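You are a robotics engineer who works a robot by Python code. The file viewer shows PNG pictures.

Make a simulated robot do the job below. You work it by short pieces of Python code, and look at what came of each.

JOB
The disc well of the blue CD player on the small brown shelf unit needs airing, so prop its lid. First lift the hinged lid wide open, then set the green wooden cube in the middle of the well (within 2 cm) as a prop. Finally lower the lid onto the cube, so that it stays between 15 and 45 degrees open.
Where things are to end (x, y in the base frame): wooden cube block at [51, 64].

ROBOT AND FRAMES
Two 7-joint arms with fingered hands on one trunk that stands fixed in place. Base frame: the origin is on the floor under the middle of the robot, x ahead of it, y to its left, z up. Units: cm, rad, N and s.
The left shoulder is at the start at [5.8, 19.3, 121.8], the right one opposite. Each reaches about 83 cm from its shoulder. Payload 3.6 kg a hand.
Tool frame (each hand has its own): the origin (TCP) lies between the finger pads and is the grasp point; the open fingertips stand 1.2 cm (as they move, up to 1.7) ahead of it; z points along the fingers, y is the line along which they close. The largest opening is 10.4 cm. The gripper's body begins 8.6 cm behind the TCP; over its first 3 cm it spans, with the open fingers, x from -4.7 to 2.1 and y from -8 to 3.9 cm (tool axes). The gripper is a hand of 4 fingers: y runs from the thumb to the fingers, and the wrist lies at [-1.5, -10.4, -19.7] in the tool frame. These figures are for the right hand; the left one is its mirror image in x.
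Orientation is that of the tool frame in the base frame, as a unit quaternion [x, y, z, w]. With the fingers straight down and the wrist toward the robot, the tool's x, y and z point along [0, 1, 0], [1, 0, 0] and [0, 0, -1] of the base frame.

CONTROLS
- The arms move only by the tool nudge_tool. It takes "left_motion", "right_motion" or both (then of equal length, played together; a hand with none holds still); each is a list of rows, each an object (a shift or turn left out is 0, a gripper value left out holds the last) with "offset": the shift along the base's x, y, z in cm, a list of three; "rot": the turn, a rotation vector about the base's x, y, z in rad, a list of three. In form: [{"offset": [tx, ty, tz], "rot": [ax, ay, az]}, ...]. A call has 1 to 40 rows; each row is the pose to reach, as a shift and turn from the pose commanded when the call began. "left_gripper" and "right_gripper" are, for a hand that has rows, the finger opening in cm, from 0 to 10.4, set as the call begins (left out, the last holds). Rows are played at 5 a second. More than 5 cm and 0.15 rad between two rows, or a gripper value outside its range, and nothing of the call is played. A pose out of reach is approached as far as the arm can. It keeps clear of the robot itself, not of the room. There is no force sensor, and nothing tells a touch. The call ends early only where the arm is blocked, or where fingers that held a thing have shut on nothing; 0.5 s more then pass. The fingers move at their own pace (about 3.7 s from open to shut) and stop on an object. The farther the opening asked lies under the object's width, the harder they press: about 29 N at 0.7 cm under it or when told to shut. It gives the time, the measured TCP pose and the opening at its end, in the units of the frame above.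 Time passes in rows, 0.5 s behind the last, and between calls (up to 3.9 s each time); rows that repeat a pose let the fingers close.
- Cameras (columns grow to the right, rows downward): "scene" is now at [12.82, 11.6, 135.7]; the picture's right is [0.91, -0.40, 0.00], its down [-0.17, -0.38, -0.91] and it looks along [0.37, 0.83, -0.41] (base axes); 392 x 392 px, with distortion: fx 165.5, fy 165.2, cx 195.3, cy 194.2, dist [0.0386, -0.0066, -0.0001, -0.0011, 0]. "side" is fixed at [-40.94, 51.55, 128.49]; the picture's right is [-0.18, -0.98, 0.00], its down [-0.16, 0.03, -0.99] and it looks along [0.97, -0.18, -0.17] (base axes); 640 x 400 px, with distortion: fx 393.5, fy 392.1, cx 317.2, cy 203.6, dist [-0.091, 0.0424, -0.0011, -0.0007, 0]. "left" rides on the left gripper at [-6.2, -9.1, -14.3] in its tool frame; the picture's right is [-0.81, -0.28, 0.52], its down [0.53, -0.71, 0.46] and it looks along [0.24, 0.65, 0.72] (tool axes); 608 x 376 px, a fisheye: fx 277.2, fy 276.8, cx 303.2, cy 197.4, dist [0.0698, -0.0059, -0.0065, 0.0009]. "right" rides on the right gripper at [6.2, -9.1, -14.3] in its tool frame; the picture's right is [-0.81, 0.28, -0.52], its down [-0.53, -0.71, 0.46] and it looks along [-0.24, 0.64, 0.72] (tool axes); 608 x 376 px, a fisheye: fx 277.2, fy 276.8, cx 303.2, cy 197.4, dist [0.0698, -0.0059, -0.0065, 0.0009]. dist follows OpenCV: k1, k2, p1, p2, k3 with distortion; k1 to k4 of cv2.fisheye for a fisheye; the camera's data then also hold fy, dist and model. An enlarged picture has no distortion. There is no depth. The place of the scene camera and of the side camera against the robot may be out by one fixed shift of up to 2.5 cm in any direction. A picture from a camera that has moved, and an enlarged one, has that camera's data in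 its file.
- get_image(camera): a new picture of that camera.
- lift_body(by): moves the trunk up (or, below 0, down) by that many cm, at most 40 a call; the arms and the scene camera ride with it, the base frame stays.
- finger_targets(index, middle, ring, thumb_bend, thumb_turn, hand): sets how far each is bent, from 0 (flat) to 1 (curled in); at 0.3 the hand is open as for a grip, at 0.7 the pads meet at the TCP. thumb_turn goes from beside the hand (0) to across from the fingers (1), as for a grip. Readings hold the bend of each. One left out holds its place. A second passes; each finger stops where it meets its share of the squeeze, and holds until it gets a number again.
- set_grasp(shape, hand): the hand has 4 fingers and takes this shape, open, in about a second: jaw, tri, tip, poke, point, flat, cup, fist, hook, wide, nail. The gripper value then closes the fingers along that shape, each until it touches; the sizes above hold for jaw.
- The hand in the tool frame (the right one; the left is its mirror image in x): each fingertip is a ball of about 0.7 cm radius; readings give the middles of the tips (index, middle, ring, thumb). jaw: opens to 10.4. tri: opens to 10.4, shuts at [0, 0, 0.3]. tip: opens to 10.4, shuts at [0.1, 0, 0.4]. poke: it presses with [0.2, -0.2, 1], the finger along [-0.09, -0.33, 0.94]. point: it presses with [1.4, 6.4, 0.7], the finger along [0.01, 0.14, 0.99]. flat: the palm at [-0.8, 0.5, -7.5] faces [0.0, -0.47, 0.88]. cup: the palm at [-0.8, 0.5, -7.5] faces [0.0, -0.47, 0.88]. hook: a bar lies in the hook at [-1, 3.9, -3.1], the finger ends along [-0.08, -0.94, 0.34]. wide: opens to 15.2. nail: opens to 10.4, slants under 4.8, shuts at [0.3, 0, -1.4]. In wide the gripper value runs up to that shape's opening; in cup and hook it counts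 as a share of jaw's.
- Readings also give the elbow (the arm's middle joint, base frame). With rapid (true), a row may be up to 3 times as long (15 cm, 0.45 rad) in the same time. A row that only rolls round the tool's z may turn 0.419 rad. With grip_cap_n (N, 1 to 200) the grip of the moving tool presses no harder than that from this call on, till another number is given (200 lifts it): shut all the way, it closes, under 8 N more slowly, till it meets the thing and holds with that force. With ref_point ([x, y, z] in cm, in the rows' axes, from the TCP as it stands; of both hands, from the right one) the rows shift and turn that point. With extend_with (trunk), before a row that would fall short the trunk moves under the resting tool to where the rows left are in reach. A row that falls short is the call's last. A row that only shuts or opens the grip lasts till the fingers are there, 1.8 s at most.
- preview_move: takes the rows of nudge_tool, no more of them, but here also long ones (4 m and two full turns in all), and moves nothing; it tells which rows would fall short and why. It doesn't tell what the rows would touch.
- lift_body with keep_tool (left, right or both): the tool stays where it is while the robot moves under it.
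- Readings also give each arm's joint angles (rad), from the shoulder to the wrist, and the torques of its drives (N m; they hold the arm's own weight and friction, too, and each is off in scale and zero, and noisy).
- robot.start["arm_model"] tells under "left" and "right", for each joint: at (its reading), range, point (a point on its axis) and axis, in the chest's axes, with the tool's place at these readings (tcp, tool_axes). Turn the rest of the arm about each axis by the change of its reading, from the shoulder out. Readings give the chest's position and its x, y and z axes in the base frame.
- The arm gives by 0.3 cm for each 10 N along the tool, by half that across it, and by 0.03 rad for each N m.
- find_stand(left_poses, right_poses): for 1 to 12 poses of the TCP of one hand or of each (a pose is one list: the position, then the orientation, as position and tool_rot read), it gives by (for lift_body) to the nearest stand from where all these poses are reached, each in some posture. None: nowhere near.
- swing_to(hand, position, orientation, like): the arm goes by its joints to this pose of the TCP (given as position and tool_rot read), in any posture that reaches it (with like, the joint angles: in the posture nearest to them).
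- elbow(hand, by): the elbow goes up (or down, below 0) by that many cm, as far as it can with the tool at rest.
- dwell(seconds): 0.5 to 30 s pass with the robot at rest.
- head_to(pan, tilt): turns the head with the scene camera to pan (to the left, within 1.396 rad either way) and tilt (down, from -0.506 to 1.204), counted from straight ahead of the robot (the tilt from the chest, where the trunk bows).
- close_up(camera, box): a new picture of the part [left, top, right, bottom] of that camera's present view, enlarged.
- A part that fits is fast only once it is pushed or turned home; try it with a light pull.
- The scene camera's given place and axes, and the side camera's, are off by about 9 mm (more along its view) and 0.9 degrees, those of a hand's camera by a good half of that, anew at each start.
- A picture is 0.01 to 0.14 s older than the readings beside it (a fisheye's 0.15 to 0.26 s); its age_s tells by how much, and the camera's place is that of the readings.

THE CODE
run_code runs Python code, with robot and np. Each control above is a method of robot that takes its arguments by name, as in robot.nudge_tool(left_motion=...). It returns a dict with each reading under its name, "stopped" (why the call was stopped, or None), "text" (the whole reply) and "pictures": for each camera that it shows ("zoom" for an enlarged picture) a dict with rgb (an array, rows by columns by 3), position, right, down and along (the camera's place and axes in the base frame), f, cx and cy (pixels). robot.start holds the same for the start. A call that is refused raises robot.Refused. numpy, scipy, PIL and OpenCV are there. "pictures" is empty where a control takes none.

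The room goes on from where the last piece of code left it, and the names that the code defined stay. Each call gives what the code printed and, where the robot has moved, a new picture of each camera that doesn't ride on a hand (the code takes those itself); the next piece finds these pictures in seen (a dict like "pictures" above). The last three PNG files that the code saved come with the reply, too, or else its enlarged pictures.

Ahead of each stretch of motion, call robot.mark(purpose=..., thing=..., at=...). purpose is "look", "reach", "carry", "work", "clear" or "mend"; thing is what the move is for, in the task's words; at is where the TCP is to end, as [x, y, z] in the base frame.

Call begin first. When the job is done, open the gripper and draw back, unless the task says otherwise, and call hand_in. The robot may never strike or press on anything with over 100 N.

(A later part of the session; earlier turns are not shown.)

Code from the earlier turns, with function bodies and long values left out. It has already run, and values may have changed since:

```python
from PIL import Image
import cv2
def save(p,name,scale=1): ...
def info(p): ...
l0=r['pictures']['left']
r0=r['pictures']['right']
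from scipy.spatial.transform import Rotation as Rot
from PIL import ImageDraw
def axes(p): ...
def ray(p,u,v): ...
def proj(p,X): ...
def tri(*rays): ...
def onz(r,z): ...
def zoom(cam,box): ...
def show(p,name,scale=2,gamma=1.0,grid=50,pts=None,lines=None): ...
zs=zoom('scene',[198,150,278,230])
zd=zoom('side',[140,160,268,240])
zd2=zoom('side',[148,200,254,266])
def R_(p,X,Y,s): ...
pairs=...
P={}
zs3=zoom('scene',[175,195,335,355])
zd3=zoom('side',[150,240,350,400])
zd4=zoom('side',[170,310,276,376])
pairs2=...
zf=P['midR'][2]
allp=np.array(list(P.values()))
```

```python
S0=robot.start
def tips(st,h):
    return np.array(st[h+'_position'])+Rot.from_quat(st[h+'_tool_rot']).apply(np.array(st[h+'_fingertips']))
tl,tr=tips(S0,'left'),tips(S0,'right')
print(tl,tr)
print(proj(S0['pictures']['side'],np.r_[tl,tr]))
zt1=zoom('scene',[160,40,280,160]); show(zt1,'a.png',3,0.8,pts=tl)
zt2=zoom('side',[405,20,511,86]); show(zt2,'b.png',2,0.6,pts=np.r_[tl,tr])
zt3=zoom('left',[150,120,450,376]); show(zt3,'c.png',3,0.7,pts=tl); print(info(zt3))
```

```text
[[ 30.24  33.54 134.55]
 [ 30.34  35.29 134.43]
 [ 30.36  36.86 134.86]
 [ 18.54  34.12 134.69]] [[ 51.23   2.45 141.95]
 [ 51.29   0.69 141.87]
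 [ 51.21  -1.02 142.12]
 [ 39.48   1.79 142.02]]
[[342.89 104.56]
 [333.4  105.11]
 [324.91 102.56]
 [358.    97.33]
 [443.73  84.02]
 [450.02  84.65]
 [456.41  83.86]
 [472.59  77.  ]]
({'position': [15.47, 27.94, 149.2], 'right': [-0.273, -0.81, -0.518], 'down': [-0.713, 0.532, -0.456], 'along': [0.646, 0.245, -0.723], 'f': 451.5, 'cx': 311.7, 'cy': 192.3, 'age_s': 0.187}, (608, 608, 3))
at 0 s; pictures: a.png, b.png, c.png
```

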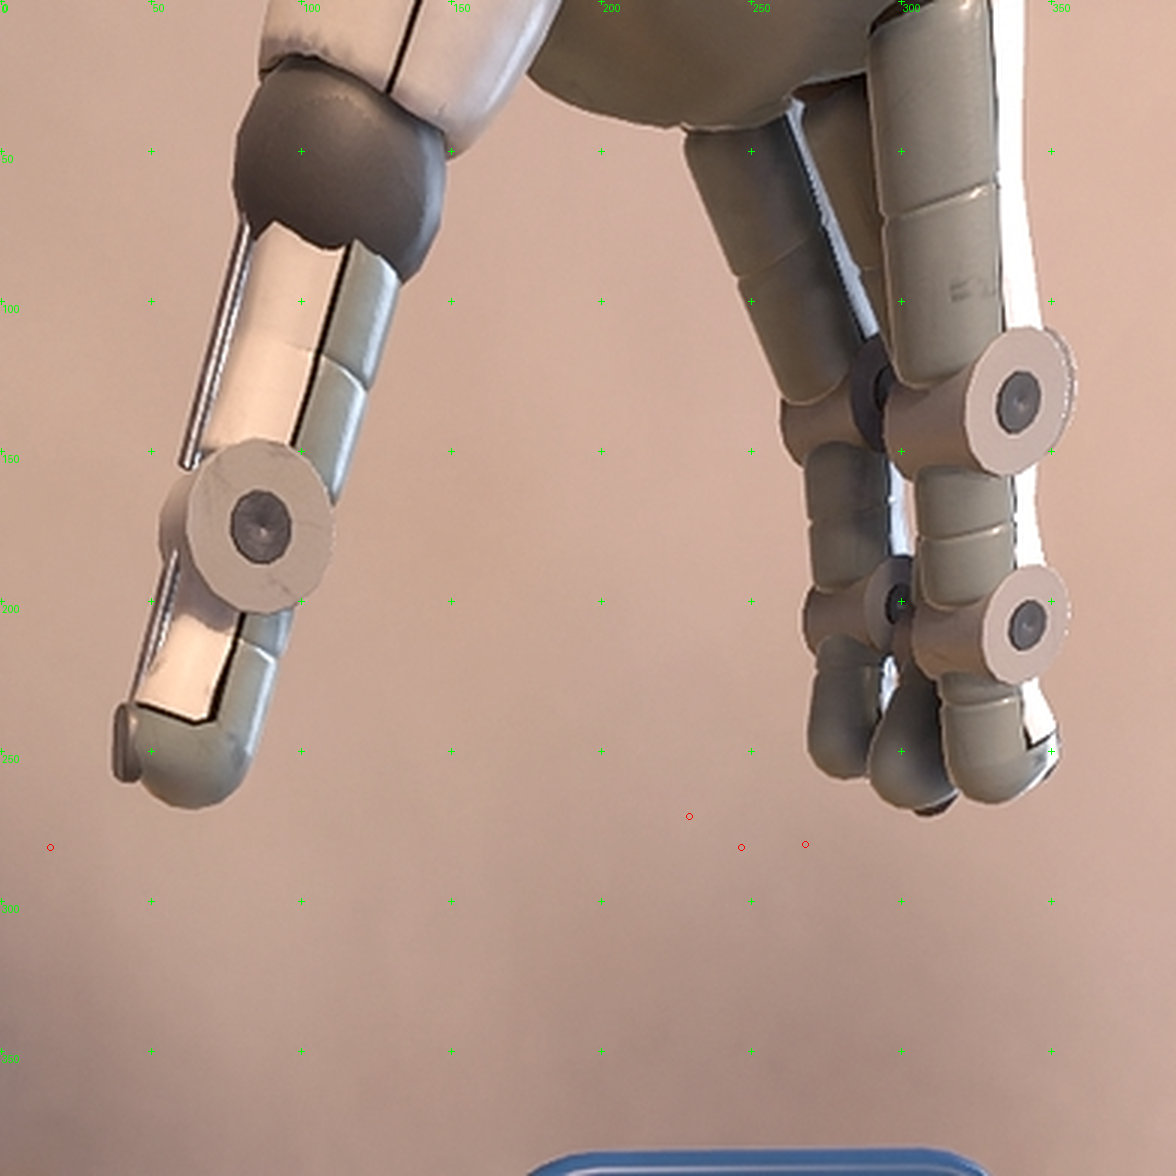

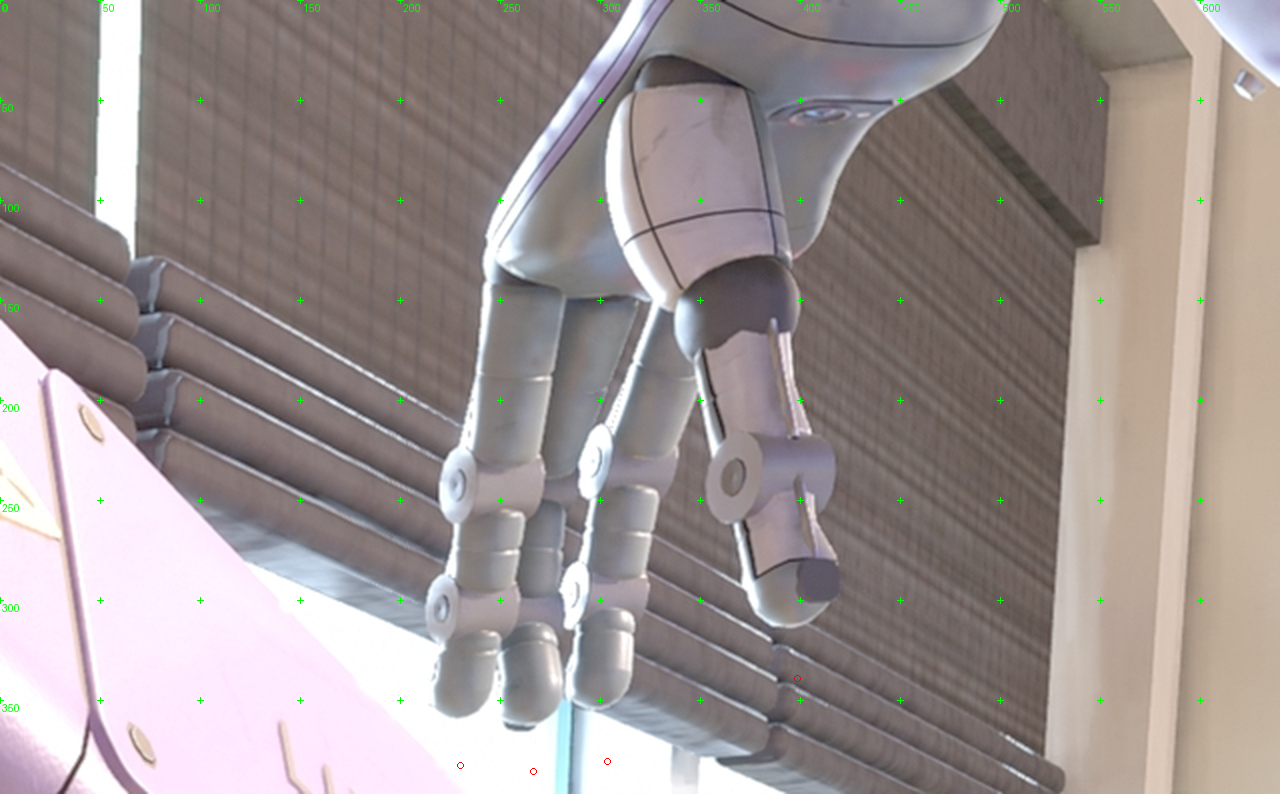

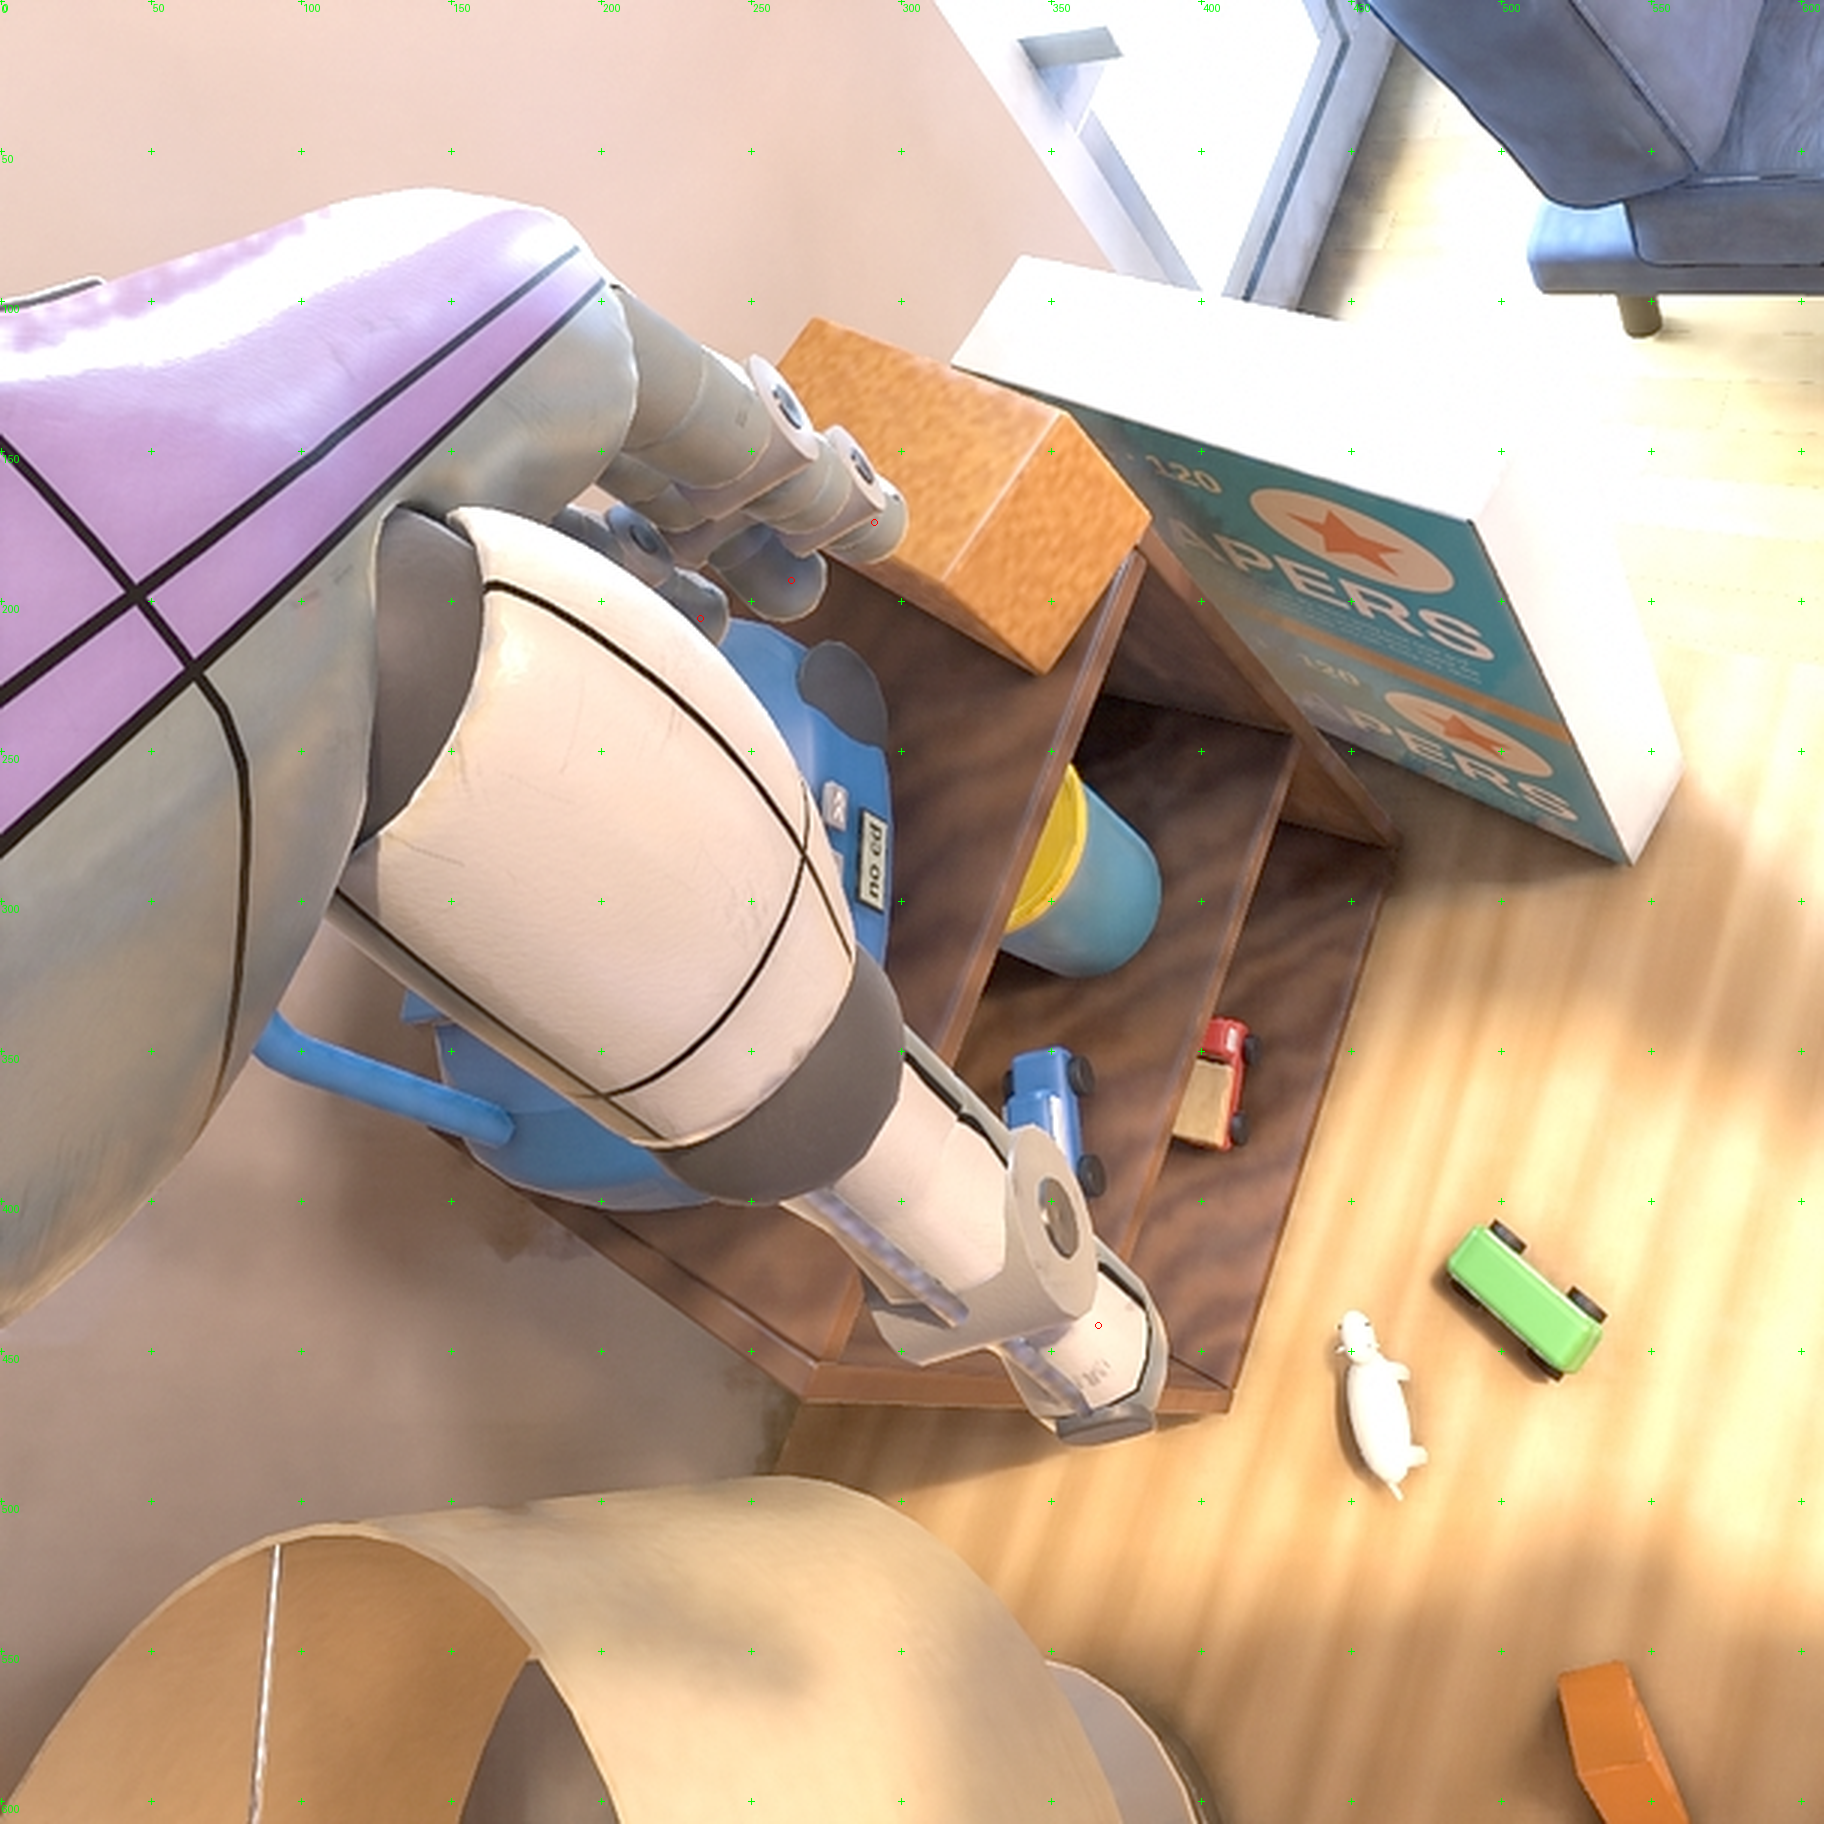

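```python
zr1=zoom('right',[0,60,200,300]); show(zr1,'a.png',2.5,0.55,grid=0); print(info(zr1))
zs5=zoom('scene',[260,185,392,330]); show(zs5,'b.png',3,1.0,grid=0)
zd5=zoom('side',[230,195,410,305]); show(zd5,'c.png',2,1.2,grid=0)
```

```text
({'position': [36.23, 8.01, 156.57], 'right': [0.274, -0.811, 0.517], 'down': [-0.714, -0.532, -0.455], 'along': [0.644, -0.244, -0.725], 'f': 221.0, 'cx': 473.7, 'cy': 473.7, 'age_s': 0.21}, (608, 608, 3))
at 0 s; pictures: a.png, b.png, c.png
```

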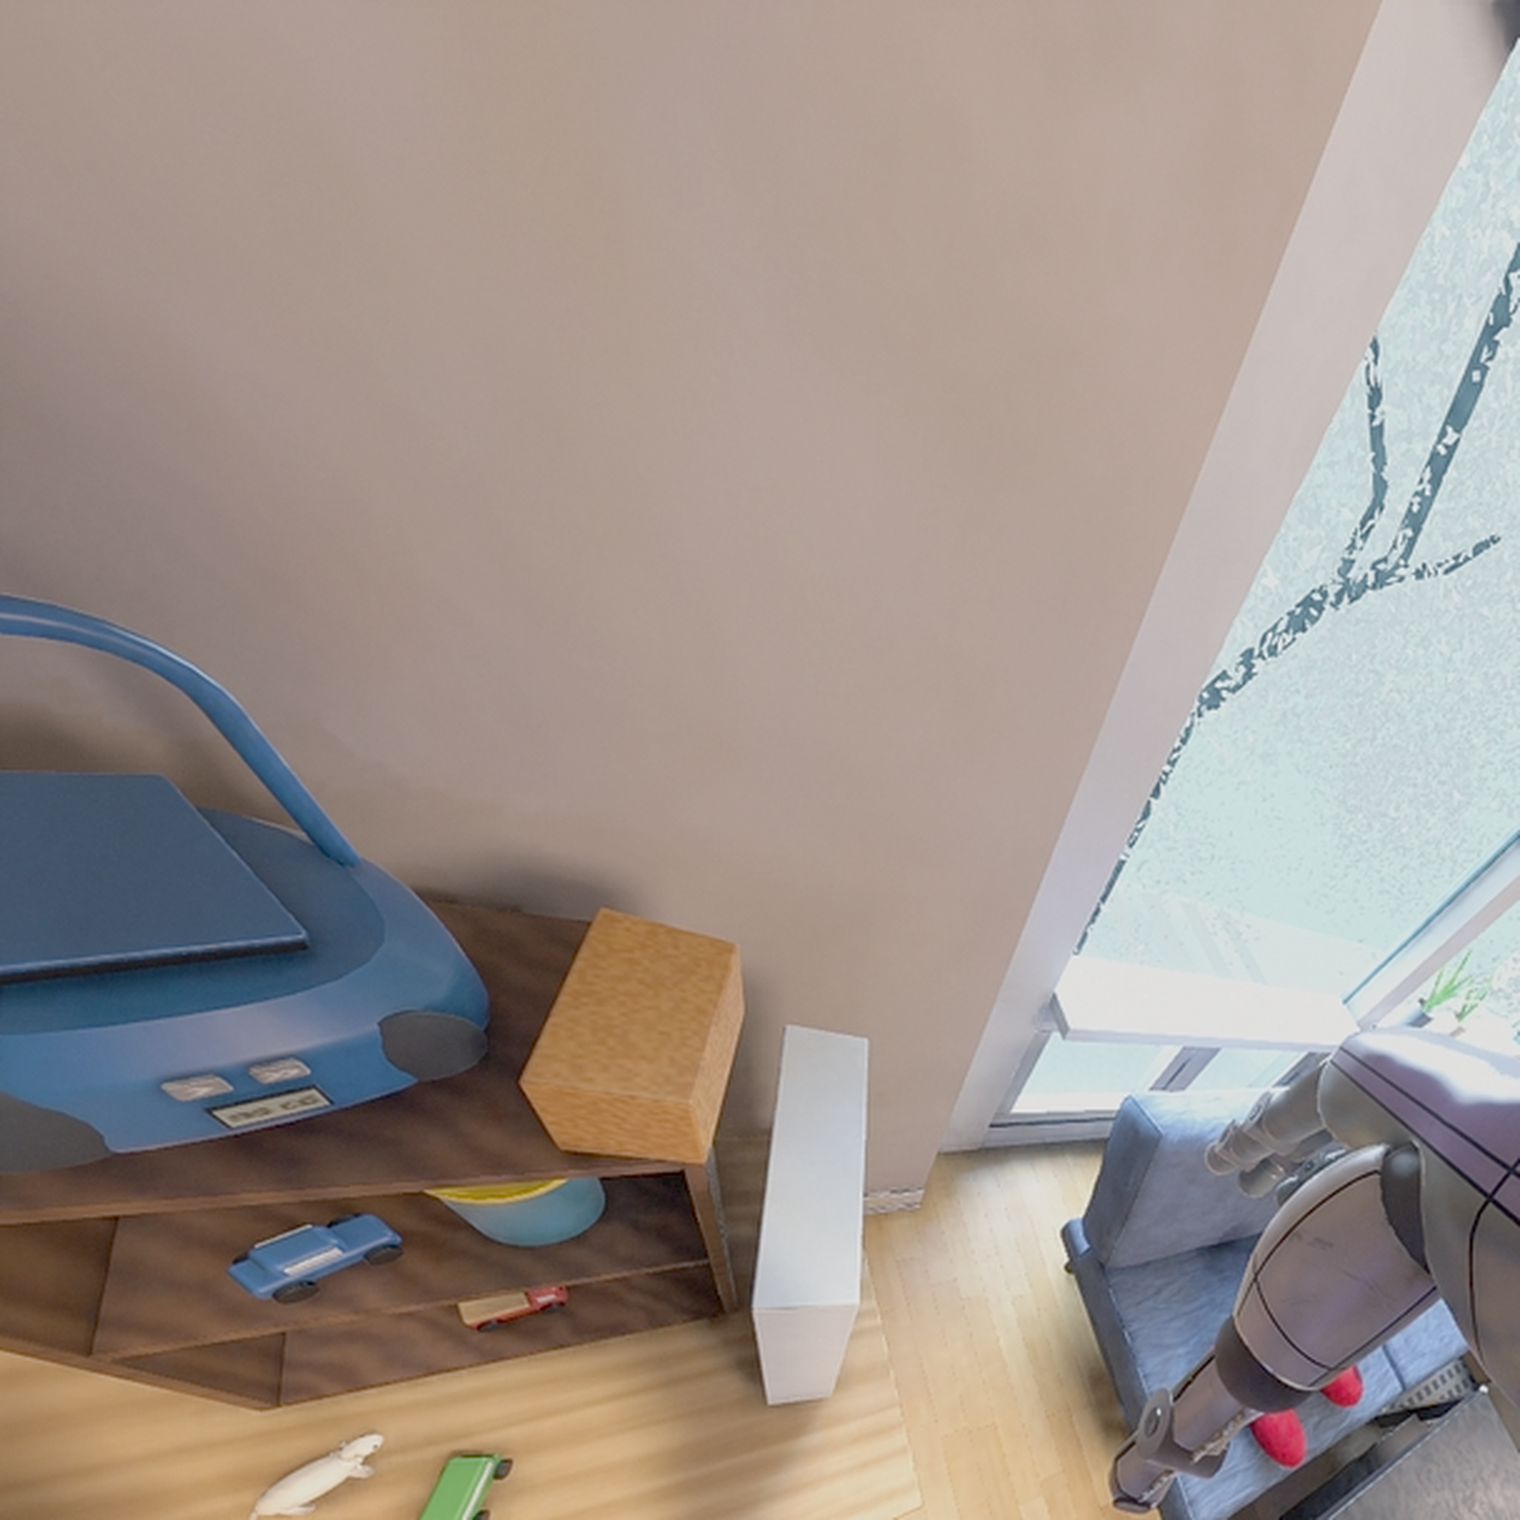

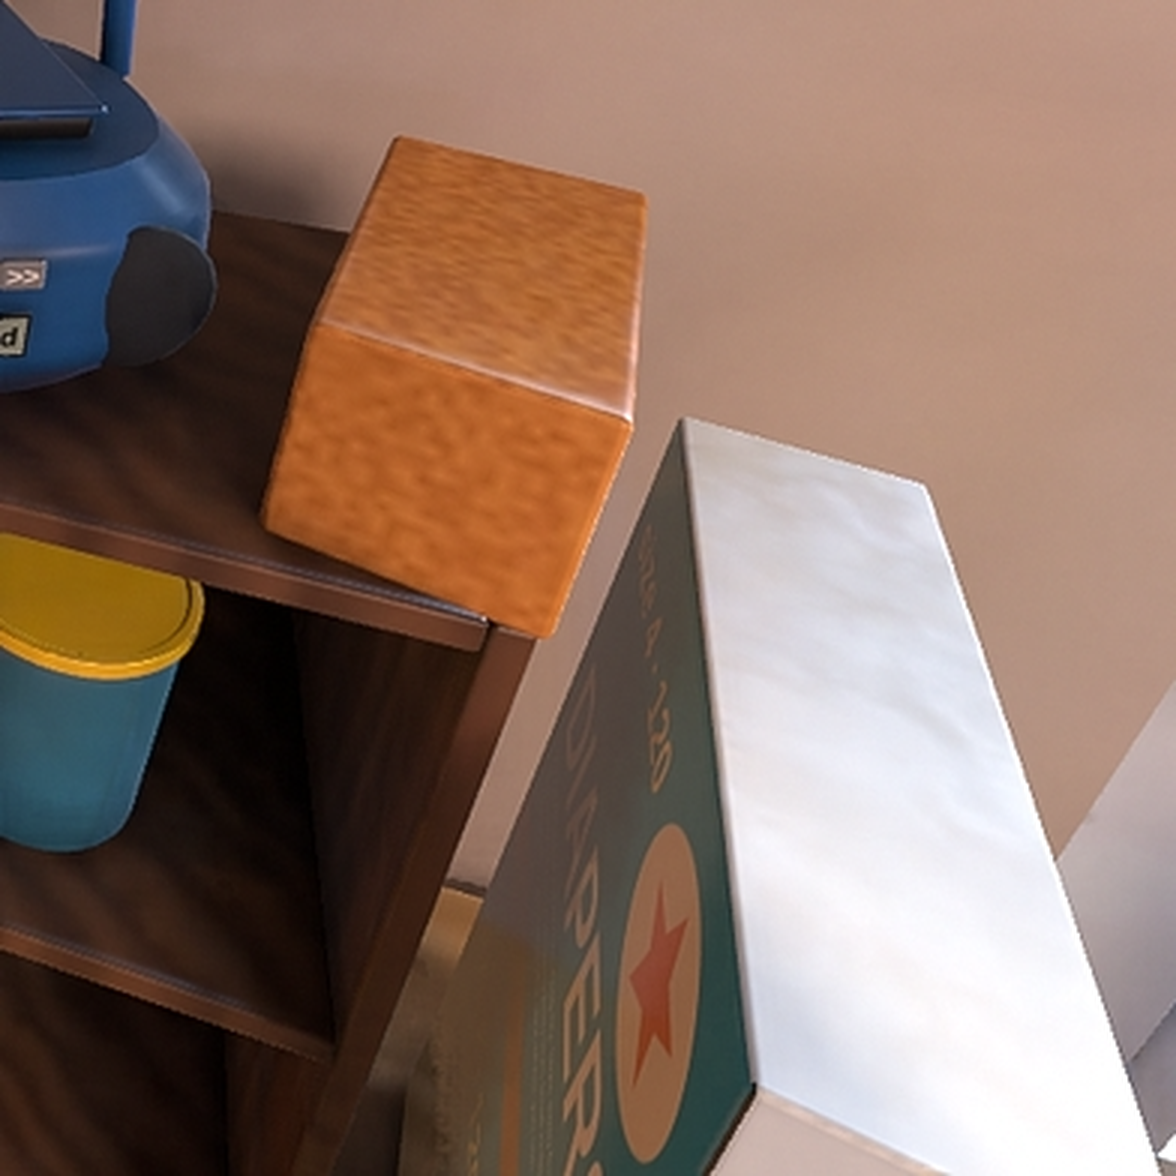

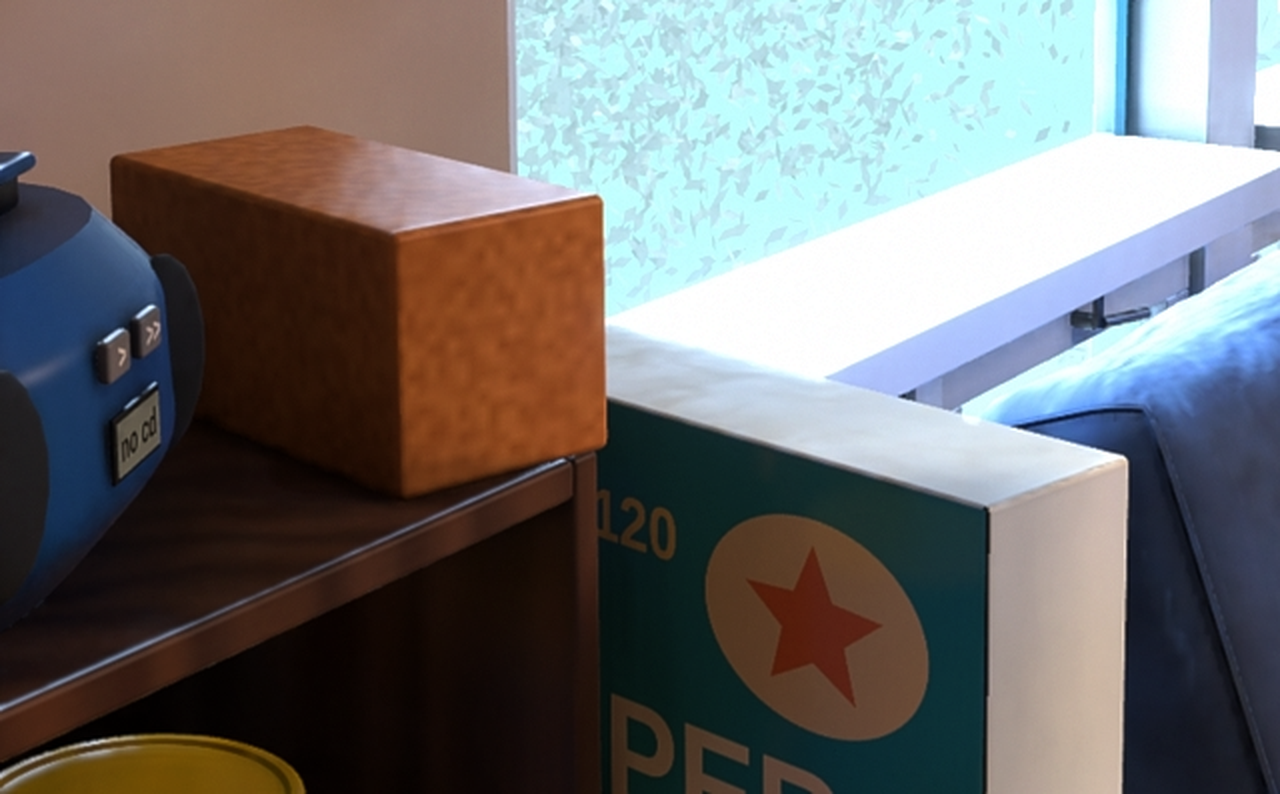

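```python
from scipy.optimize import least_squares
OBS=[]; KNOWN={}
def add(cam,p,s,d,sig=3.):
    for k,(X,Y) in d.items():
        o,dd=R_(p,X,Y,s); A=axes(p)
        OBS.append((cam,k,np.array(p['position'],float),Rot.from_matrix(A).as_matrix(),np.linalg.solve(A,dd),max(sig/s/p['f'],0.0008)))
add('scene',zs,3,{k:v[0] for k,v in pairs.items()}); add('side',zd,2,{k:v[1] for k,v in pairs.items()})
kk=['topL','topR','midR','wheel1','wheel2','brickb']
add('scene',zs3,3,{k:pairs2[k][0] for k in kk}); add('side',zd3,2.5,{k:pairs2[k][1] for k in kk})
add('scene',zs,3,{'ff':(748,1003),'disp':(669,1113),'play':(622,1007)}); add('side',zd2,2,{'ff':(1243,489),'disp':(1218,660),'play':(1190,530)})
add('scene',zs5,3,{'bkBL':(399,138),'bkBR':(645,195),'bkFR':(632,420),'bkFL':(316,323),'bkFRb':(552,638),'dBL':(683,419),'dBR':(924,484),'dFL':(757,1085),'star':(657,986)})
add('side',zd5,2,{'bkBL':(112,158),'bkBR':(308,126),'bkFR':(600,196),'bkFL':(398,236),'bkFRb':(606,443),'dFL':(988,507),'dFR':(1127,457),'star':(814,624)})
add('left',zt3,3,{'bkBR':(816,317),'bkFR':(1063,411),'bkFL':(942,583),'brickb':(1042,674),'bkFRb':(1152,518),'dBL':(951,366),'dBR':(1022,256),'dFL':(1472,521),'star':(1349,541),'topR':(1135,547),'midR':(1290,735),'ff':(836,805),'disp':(873,860),'wheel2':(1083,1077),'wheel1':(1093,1176),'topL':(818,1362),'BL':(403,1017)})
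add('right',zr1,2.5,{'bkBL':(603,909),'bkBR':(738,945),'bkFR':(692,1101),'bkFL':(520,1082),'brickb':(558,1150),'bkFRb':(704,1163),'dBL':(786,1025),'dBR':(868,1038),'dFL':(753,1308),'dFR':(859,1303),'BR':(161,775),'FR':(305,935),'ff':(281,1072),'play':(198,1089),'disp':(270,1109),'wheel1':(296,1294),'wheel2':(385,1254),'midR':(707,1260)},sig=2)
add('scene',zt1,3,{'L0':(994,752),'L1':(915,762),'L2':(850,735),'L3':(193,752)},sig=5)
add('side',zt2,2,{'R0':(460,688),'R1':(530,695),'R2':(597,678),'R3':(787,590)},sig=5)
add('left',zt3,3,{'L0':(868,522),'L1':(785,580),'L2':(692,612)},sig=8)
for i in range(4): KNOWN['L%d'%i]=tl[i]; KNOWN['R%d'%i]=tr[i]
CAMS=['scene','side','left','right']; CAL={c:np.zeros(9) for c in CAMS}
LEVEL=[['BL','BR','FR','FL'],['topL','topR','brickb','bkFRb'],['bkBL','bkBR','bkFR','bkFL'],['dBL','dBR','dFL','dFR']]
def bundle(verbose=True):
    names=sorted({o[1] for o in OBS}); idx={n:i for i,n in enumerate(names)}
    X0=[]
    for n in names:
        X0.append(KNOWN[n] if n in KNOWN else tri(*[(o[2],o[3]@o[4]/np.linalg.norm(o[4])) for o in OBS if o[1]==n])[0])
    ci=np.array([CAMS.index(o[0]) for o in OBS]); pi=np.array([idx[o[1]] for o in OBS])
    O=np.array([o[2] for o in OBS]); A=np.array([o[3] for o in OBS]); D=np.array([o[4]/np.linalg.norm(o[4]) for o in OBS]); sg=np.array([o[5] for o in OBS])
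    def err(x):
        C=x[:36].reshape(4,9); X=x[36:].reshape(-1,3)
        v=np.einsum('nji,nj->ni',A,X[pi]-O-C[ci,6:9])-C[ci,0:3]
        v=Rot.from_rotvec(C[ci,3:6]).inv().apply(v); n=np.linalg.norm(v,axis=1)
        return (v/n[:,None]-D),n
    def res(x):
        C=x[:36].reshape(4,9); X=x[36:].reshape(-1,3)
        e,n=err(x); r=[(e/sg[:,None]).ravel()]
        for i,c in enumerate(CAMS):
            h=c in('left','right')
            r+= [C[i,:3]/(0.35 if h else 0.7),C[i,3:6]/(0.006 if h else 0.011),C[i,6:9]/(0.001 if h else 1.4)]
        for k,v in KNOWN.items():
            if k in idx: r.append((X[idx[k]]-v)/0.12)
        for g in LEVEL:
            z=np.array([X[idx[k],2] for k in g]); r.append((z-z.mean())/0.1)
        return np.concatenate(r)
    s=least_squares(res,np.r_[np.concatenate([CAL[c] for c in CAMS]),np.ravel(X0)],loss='soft_l1',f_scale=2,x_scale='jac')
    for i,c in enumerate(CAMS): CAL[c]=s.x[i*9:i*9+9]; print(c,CAL[c][:3],np.degrees(CAL[c][3:6]),CAL[c][6:])
    e,n=err(s.x); X=s.x[36:].reshape(-1,3)
    cov=np.linalg.pinv(s.jac.T@s.jac); sd=np.sqrt(np.diag(cov))[36:].reshape(-1,3)
    W={n_:X[idx[n_]] for n_ in names}
    if verbose:
        for n_ in names: print(n_,W[n_],sd[idx[n_]],[(OBS[j][0][:2],round(float(np.linalg.norm(e[j])*n[j]),2)) for j in range(len(OBS)) if OBS[j][1]==n_])
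    return W
def fix(cam,p):
    q=dict(p); A=Rot.from_matrix(axes(p)).as_matrix(); c=CAL[cam]
    q['position']=np.array(p['position'])+c[6:9]+A@c[:3]; B=A@Rot.from_rotvec(c[3:6]).as_matrix()
    q['right'],q['down'],q['along']=B.T; return q
W=bundle()
print((W['BL']+W['BR']+W['FR']+W['FL'])/4)
```

```text
scene [-0.36  0.1   0.37] [ 0.08 -0.24  0.03] [-0.86  2.   -1.01]
side [-0.09  0.27 -0.18] [-0.13 -0.04  0.66] [-0.84  0.53 -0.99]
left [0.03 0.03 0.08] [ 0.03  0.16 -0.12] [ 0.  0. -0.]
right [-0.07  0.07 -0.17] [ 0.14 -0.25 -0.01] [-0.  0.  0.]
BL [ 47.3   72.76 108.17] [0.38 0.52 0.35] [('sc', 0.03), ('si', 0.03), ('le', 0.05)]
BR [ 59.89  68.17 108.12] [0.49 0.49 0.36] [('sc', 0.02), ('si', 0.02), ('ri', 0.06)]
FL [ 42.51  59.68 108.15] [0.32 0.41 0.34] [('sc', 0.01), ('si', 0.02)]
FR [ 55.19  55.2  108.04] [0.42 0.36 0.34] [('sc', 0.02), ('si', 0.04), ('ri', 0.06)]
L0 [ 30.23  33.54 134.58] [0.1  0.09 0.08] [('sc', 0.02), ('le', 0.02)]
L1 [ 30.34  35.28 134.46] [0.1  0.09 0.08] [('sc', 0.03), ('le', 0.03)]
L2 [ 30.39  36.85 134.88] [0.1  0.1  0.08] [('sc', 0.01), ('le', 0.06)]
L3 [ 18.56  34.12 134.62] [0.09 0.12 0.09] [('sc', 0.02)]
R0 [ 51.21   2.41 141.94] [0.12 0.1  0.09] [('si', 0.05)]
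R1 [ 51.28   0.67 141.85] [0.11 0.1  0.1 ] [('si', 0.04)]
R2 [ 51.22  -0.98 142.16] [0.11 0.1  0.1 ] [('si', 0.06)]
R3 [ 39.49   1.8  142.03] [0.11 0.1  0.09] [('si', 0.02)]
bkBL [ 71.48  52.39 104.7 ] [0.61 0.36 0.38] [('sc', 0.07), ('si', 0.04), ('ri', 0.17)]
bkBR [ 76.23  43.98 104.72] [0.65 0.3  0.37] [('sc', 0.02), ('si', 0.07), ('le', 0.07), ('ri', 0.15)]
bkFL [ 54.4   42.55 104.78] [0.41 0.26 0.36] [('sc', 0.08), ('si', 0.09), ('le', 0.11), ('ri', 0.06)]
bkFR [ 59.4   34.24 104.73] [0.45 0.2  0.36] [('sc', 0.01), ('si', 0.02), ('le', 0.06), ('ri', 0.22)]
bkFRb [59.19 34.13 94.98] [0.47 0.22 0.45] [('sc', 0.1), ('si', 0.05), ('le', 0.1), ('ri', 0.1)]
brickb [54.35 42.55 95.01] [0.43 0.27 0.45] [('sc', 0.09), ('si', 0.14), ('le', 0.1), ('ri', 0.23)]
dBL [77.77 40.3  94.7 ] [0.68 0.32 0.45] [('sc', 0.09), ('le', 0.09), ('ri', 0.07)]
dBR [82.42 33.4  94.71] [0.73 0.29 0.45] [('sc', 0.03), ('le', 0.02), ('ri', 0.1)]
dFL [49.48 21.96 94.74] [0.37 0.19 0.44] [('sc', 0.04), ('si', 0.03), ('le', 0.09), ('ri', 0.14)]
dFR [54.1  14.95 94.72] [0.45 0.22 0.44] [('si', 0.02), ('ri', 0.07)]
disp [ 46.71  51.94 100.37] [0.34 0.33 0.4 ] [('sc', 0.01), ('si', 0.02), ('le', 0.04), ('ri', 0.12)]
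ff [ 48.12  51.35 103.43] [0.35 0.33 0.37] [('sc', 0.02), ('si', 0.03), ('le', 0.04), ('ri', 0.09)]
midR [58.09 35.83 69.61] [0.54 0.29 0.74] [('sc', 0.02), ('si', 0.06), ('le', 0.21), ('ri', 0.3)]
play [ 45.29  52.4  103.43] [0.33 0.34 0.37] [('sc', 0.02), ('si', 0.02), ('ri', 0.05)]
rimFLbot [ 42.82  60.09 106.6 ] [0.32 0.41 0.35] [('sc', 0.01), ('si', 0.01)]
rimFRbot [ 55.18  55.78 106.45] [0.43 0.37 0.36] [('sc', 0.05), ('si', 0.04)]
star [56.25 26.59 88.13] [0.48 0.21 0.53] [('sc', 0.11), ('si', 0.07), ('le', 0.02)]
topL [30.23 63.62 94.91] [0.27 0.45 0.45] [('sc', 0.24), ('si', 0.08), ('le', 0.06)]
topR [58.05 35.7  94.9 ] [0.48 0.23 0.45] [('sc', 0.07), ('si', 0.12), ('le', 0.14)]
wheel1 [39.07 58.21 71.1 ] [0.39 0.43 0.72] [('sc', 0.06), ('si', 0.03), ('le', 0.03), ('ri', 0.04)]
wheel2 [44.6  56.8  71.02] [0.43 0.42 0.72] [('sc', 0.04), ('si', 0.02), ('le', 0.09), ('ri', 0.11)]
[ 51.22  63.95 108.12]
at 0 s; pictures: none, as the robot has not moved
```

```python
U=np.array([1,-1,0])/2**.5; V=np.array([1,1,0])/2**.5; Z=np.array([0,0,1.]); SO=np.array([*W['topL'][:2],0])
def sh(X): X=np.array(X)-SO; return np.stack([X@U,X@V,X@Z],-1)
def ush(u,v,z): return SO+u*U+v*V+z*Z
zf=69.6
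Fd4,Fs3,Fd3,Ft3,Fr1=fix('side',zd4),fix('scene',zs3),fix('side',zd3),fix('left',zt3),fix('right',zr1)
def pr(n,X): print(n,X,sh(X))
for nm,q in {'FLb':(343,503),'FRb':(427,420),'Lb':(295,499)}.items(): pr(nm,onz(R_(Fd4,*q,2),zf))
for nm,q in {'FLt':(335,348),'FRt':(416,278),'Lt':(285,348),'Rt':(278,260)}.items(): pr(nm,onz(R_(Fd4,*q,2),zf+3.9))
X,e=tri(R_(Fd4,343,503,2),R_(Fs3,466,436,3)); pr('cube tri',X); print(e)
for q in [(430,305),(698,170)]: pr('back',onz(R_(Fd4,*q,2),zf))
for q in [(238,345),(130,570),(175,648),(793,485),(831,868)]: pr('floor',onz(R_(Fs3,*q,3),zf))
def circ(Ps):
    Ps=np.array(Ps)[:,:2]; s=least_squares(lambda x:np.linalg.norm(Ps-x[:2],axis=1)-x[2],[*Ps.mean(0),5]); return s.x,np.std(s.fun)
b=[onz(R_(Fs3,*q,3),zf) for q in [(490,655),(520,680),(590,698),(635,683)]]+[onz(R_(Fd4,*q,2),zf) for q in [(760,603),(830,645),(940,660),(1060,643),(1160,585)]]
c,e=circ(b); print('tub bottom',c,e,sh([*c[:2],zf]))
for z in (82,82.5,83,83.5,84):
    b=[onz(R_(Fs3,*q,3),z) for q in [(478,440),(540,508),(630,532),(712,480)]]+[onz(R_(Fd3,*q,2.5),z) for q in [(657,422),(948,395),(780,470),(820,344)]]
    c,e=circ(b); print('tub top',z,c,e,sh([*c[:2],z]))
pr('wheel1',W['wheel1']);pr('wheel2',W['wheel2'])
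for nm,a,b in [('roofFL',(277,568),(638,826)),('roofBL',(272,537),(581,828)),('roofFR',(346,562),(675,774)),('carFL',(250,603),(640,905)),('carBL',(241,556),(553,905)),('carFR',(394,582),(705,775))]:
    X,e=tri(R_(Fs3,*a,3),R_(Fd3,*b,2.5)); pr(nm,X)
Fsc=fix('scene',S0['pictures']['scene']); Fsd=fix('side',S0['pictures']['side'])
for z in (106,108,110,112,114):
    b=[onz(R_(Fsc,*q,3),z) for q in [(199,605),(300,545),(420,527),(522,562),(440,620),(320,642)]]+[onz(ray(Fsd,*q),z) for q in [(0,256),(90,249),(172,270),(100,322),(0,354)]]+[onz(R_(Ft3,*q,3),z) for q in [(30,1775),(200,1570),(340,1523),(520,1630),(615,1820)]]
    c,e=circ(b); print('lamp top',z,c,e,sh([*c[:2],z]))
for k in ['dFL','dBL','bkFL','FL','FR','BL','BR']: pr(k,W[k])
pr('shoulder',np.array([5.8,19.3,121.8]))
zc=zoom('scene',[215,225,280,290]); show(zc,'a.png',3,0.45)
```

```text
FLb [59.92 67.33 69.6 ] [18.38 23.62 69.6 ]
FRb [63.39 65.73 69.6 ] [21.96 24.94 69.6 ]
Lb [60.34 68.48 69.6 ] [17.86 24.73 69.6 ]
FLt [60.07 67.29 73.5 ] [18.51 23.69 73.5 ]
FRt [63.14 65.74 73.5 ] [21.78 24.77 73.5 ]
Lt [60.31 68.46 73.5 ] [17.85 24.69 73.5 ]
Rt [64.77 69.18 73.5 ] [20.49 28.36 73.5 ]
cube tri [59.34 67.25 69.94] [18.02 23.15 69.94]
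[0.010501195166141439, 0.010501195166145004]
back [69.23 66.22 69.6 ] [25.74 29.41 69.6 ]
back [75.37 59.69 69.6 ] [34.7  29.14 69.6 ]
floor [49.17 82.9  69.6 ] [-0.23 27.02 69.6 ]
floor [33.09 66.56 69.6 ] [-0.06  4.1  69.6 ]
floor [33.37 60.36 69.6 ] [ 4.53 -0.09 69.6 ]
floor [77.2  54.78 69.6 ] [39.47 26.96 69.6 ]
floor [58.16 35.91 69.6 ] [39.35  0.16 69.6 ]
tub bottom [55.35 52.61  5.06] 0.10365839676560229 [25.55  9.97 69.6 ]
tub top 82 [58.12 53.31  6.7 ] 1.1369181218435527 [27.01 12.43 82.  ]
tub top 82.5 [57.34 53.11  6.57] 0.8480378113313911 [26.6  11.74 82.5 ]
tub top 83 [56.56 52.92  6.46] 0.5581887593462099 [26.19 11.05 83.  ]
tub top 83.5 [55.79 52.74  6.36] 0.26944434232555564 [25.77 10.38 83.5 ]
tub top 84 [55.03 52.57  6.27] 0.061098565398420256 [25.35  9.72 84.  ]
wheel1 [39.07 58.21 71.1 ] [10.08  2.42 71.1 ]
wheel2 [44.6  56.8  71.02] [14.98  5.34 71.02]
roofFL [39.33 59.15 74.85] [ 9.6   3.27 74.85]
roofBL [40.21 61.34 74.57] [ 8.67  5.45 74.57]
roofFR [43.38 58.08 74.39] [13.22  5.38 74.39]
carFL [37.6  59.1  72.84] [ 8.41  2.02 72.84]
carBL [38.69 62.35 72.62] [ 6.89  5.09 72.62]
carFR [46.26 57.11 72.42] [15.94  6.73 72.42]
lamp top 106 [12.97 88.44 21.1 ] 3.014772128822993 [-29.75   5.35 106.  ]
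lamp top 108 [11.39 83.64 19.37] 0.879736175140433 [-27.47   0.84 108.  ]
lamp top 110 [ 9.8  78.88 17.92] 1.4581773902516957 [-25.23  -3.65 110.  ]
lamp top 112 [ 8.37 73.9  16.76] 3.5157077199589755 [-22.72  -8.19 112.  ]
lamp top 114 [ 8.83 67.47 16.02] 5.003627223898658 [-17.85 -12.4  114.  ]
dFL [49.48 21.96 94.74] [ 43.07 -15.85  94.74]
dBL [77.77 40.3  94.7 ] [50.11 17.13 94.7 ]
bkFL [ 54.4   42.55 104.78] [ 31.99   2.19 104.78]
FL [ 42.51  59.68 108.15] [ 11.48   5.9  108.15]
FR [ 55.19  55.2  108.04] [ 23.61  11.69 108.04]
BL [ 47.3   72.76 108.17] [  5.62  18.53 108.17]
BR [ 59.89  68.17 108.12] [ 17.75  24.19 108.12]
shoulder [  5.8  19.3 121.8] [ 14.07 -48.61 121.8 ]
at 0 s; pictures: a.png
```

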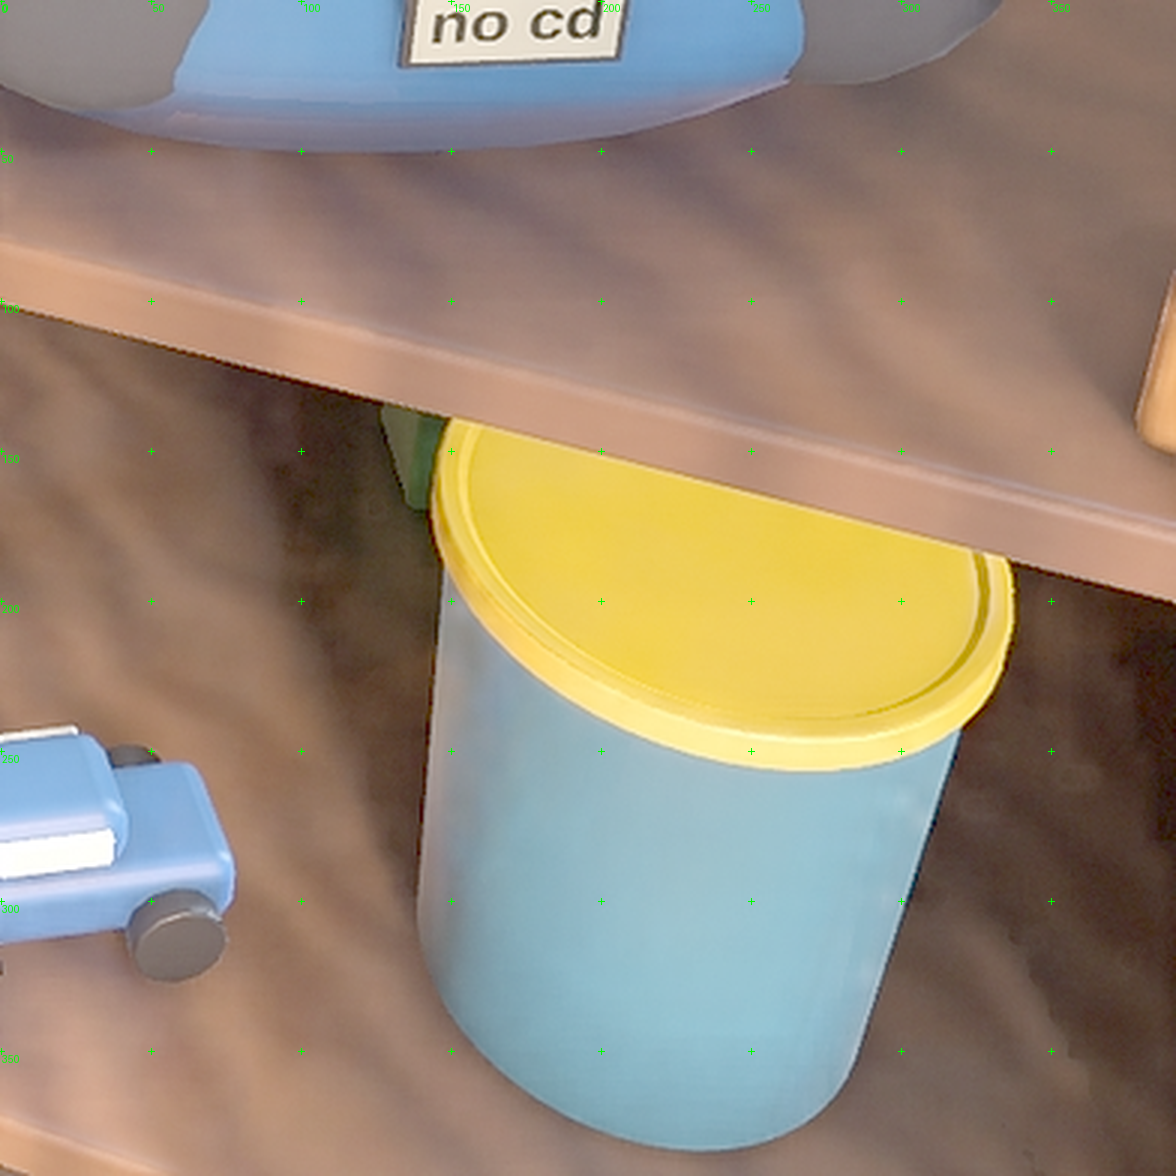

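```python
PU=(W['BR']-W['BL']+W['FR']-W['FL']); PU[2]=0; PU/=np.linalg.norm(PU); PV=np.cross(Z,PU)
PC=(W['BL']+W['BR']+W['FR']+W['FL'])/4; PO=np.array([*PC[:2],0])
def pl(X): X=np.array(X)-PO; return np.stack([X@PU,X@PV,X@Z],-1)
def upl(a,b,z): return PO+a*PU+b*PV+z*Z
print(PU,PV,np.degrees(np.arctan2(PV[1],PV[0])))
for k in ['BL','BR','FR','FL','rimFLbot','rimFRbot','play','ff','disp']: print(k,pl(W[k]))
Fs,Fd,Fd2=fix('scene',zs),fix('side',zd),fix('side',zd2)
def onplane(r,P0,n): o,d=r; return o+d*((P0-o)@n)/(d@n)
print('hL base',pl(tri(R_(Fs,135,655,3),R_(Fd2,186,505,2))[0]))
print('hL mid',pl(tri(R_(Fs,180,300,3),R_(Fd,224,310,2))[0]))
print('hL top',pl(tri(R_(Fs,330,163,3),R_(Fd,310,135,2))[0]))
print('hR top',pl(tri(R_(Fs,825,158,3),R_(Fd,592,90,2))[0]))
print('hR mid',pl(tri(R_(Fs,940,280,3),R_(Fd,660,210,2))[0]))
for nm,q in {'lid back':(59,325),'lid top b':(90,311),'lid bot b':(90,340),'rim top b':(90,346),'rim bot b':(93,405),'lid top f':(745,328),'lid bot f':(745,361),'rim top f':(745,367),'rim bot f':(750,425),'lid f':(775,345)}.items():
    print(nm,pl(onplane(R_(Fd2,*q,2),upl(-6.8 if 'lid' in nm else -6.6,0,0),PU)))
a=zoom('scene',[140,0,280,140]); show(a,'a.png',3,0.7,grid=0); zh1=a
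a=zoom('side',[230,0,640,256]); show(a,'b.png',2,0.7,grid=0); zh2=a
a=zoom('side',[150,208,200,240]); show(a,'c.png',2,0.6,grid=0)
r=robot.preview_move(left_motion=[{'offset':[15,15,-15],'rot':[0,0,0.5]}]); print(r)
```

```text
[ 0.94 -0.34  0.  ] [ 0.34  0.94 -0.  ] 70.2568983513395
BL [ -6.66   6.96 108.17]
BR [  6.73   6.9  108.12]
FR [  6.69  -6.9  108.04]
FL [ -6.75  -6.96 108.15]
rimFLbot [ -6.6   -6.47 106.6 ]
rimFRbot [  6.49  -6.35 106.45]
play [ -1.68 -12.88 103.43]
ff [  1.34 -12.91 103.43]
disp [ -0.19 -12.83 100.37]
hL base [-11.26   2.04 106.08]
hL mid [-10.36   1.9  116.6 ]
hL top [ -6.54   1.9  120.05]
hR top [  6.61   1.71 119.99]
hR mid [ 10.35   1.86 116.55]
lid back [ -6.8    7.03 108.12]
lid top b [ -6.8    6.38 108.4 ]
lid bot b [ -6.8    6.43 107.85]
rim top b [ -6.6    6.57 107.68]
rim bot b [ -6.6    6.61 106.55]
lid top f [ -6.8   -6.49 108.41]
lid bot f [ -6.8   -6.45 107.79]
rim top f [ -6.6   -6.35 107.63]
rim bot f [ -6.6   -6.38 106.55]
lid f [ -6.8   -7.05 108.11]
{'stopped': None, 'text': 'every row is in reach\nleft fingertips at the last pose, as now bent (base frame): [[44.9, 51.4, 119.5], [44.2, 52.9, 119.4], [43.4, 54.5, 119.8], [34.3, 46.3, 119.6]]', 'every row is in reach': '', 'left fingertips at the last pose, as now bent (base frame)': [[44.9, 51.4, 119.5], [44.2, 52.9, 119.4], [43.4, 54.5, 119.8], [34.3, 46.3, 119.6]], 'pictures': {}}
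at 0 s; pictures: scene, side, a.png, b.png, c.png
```

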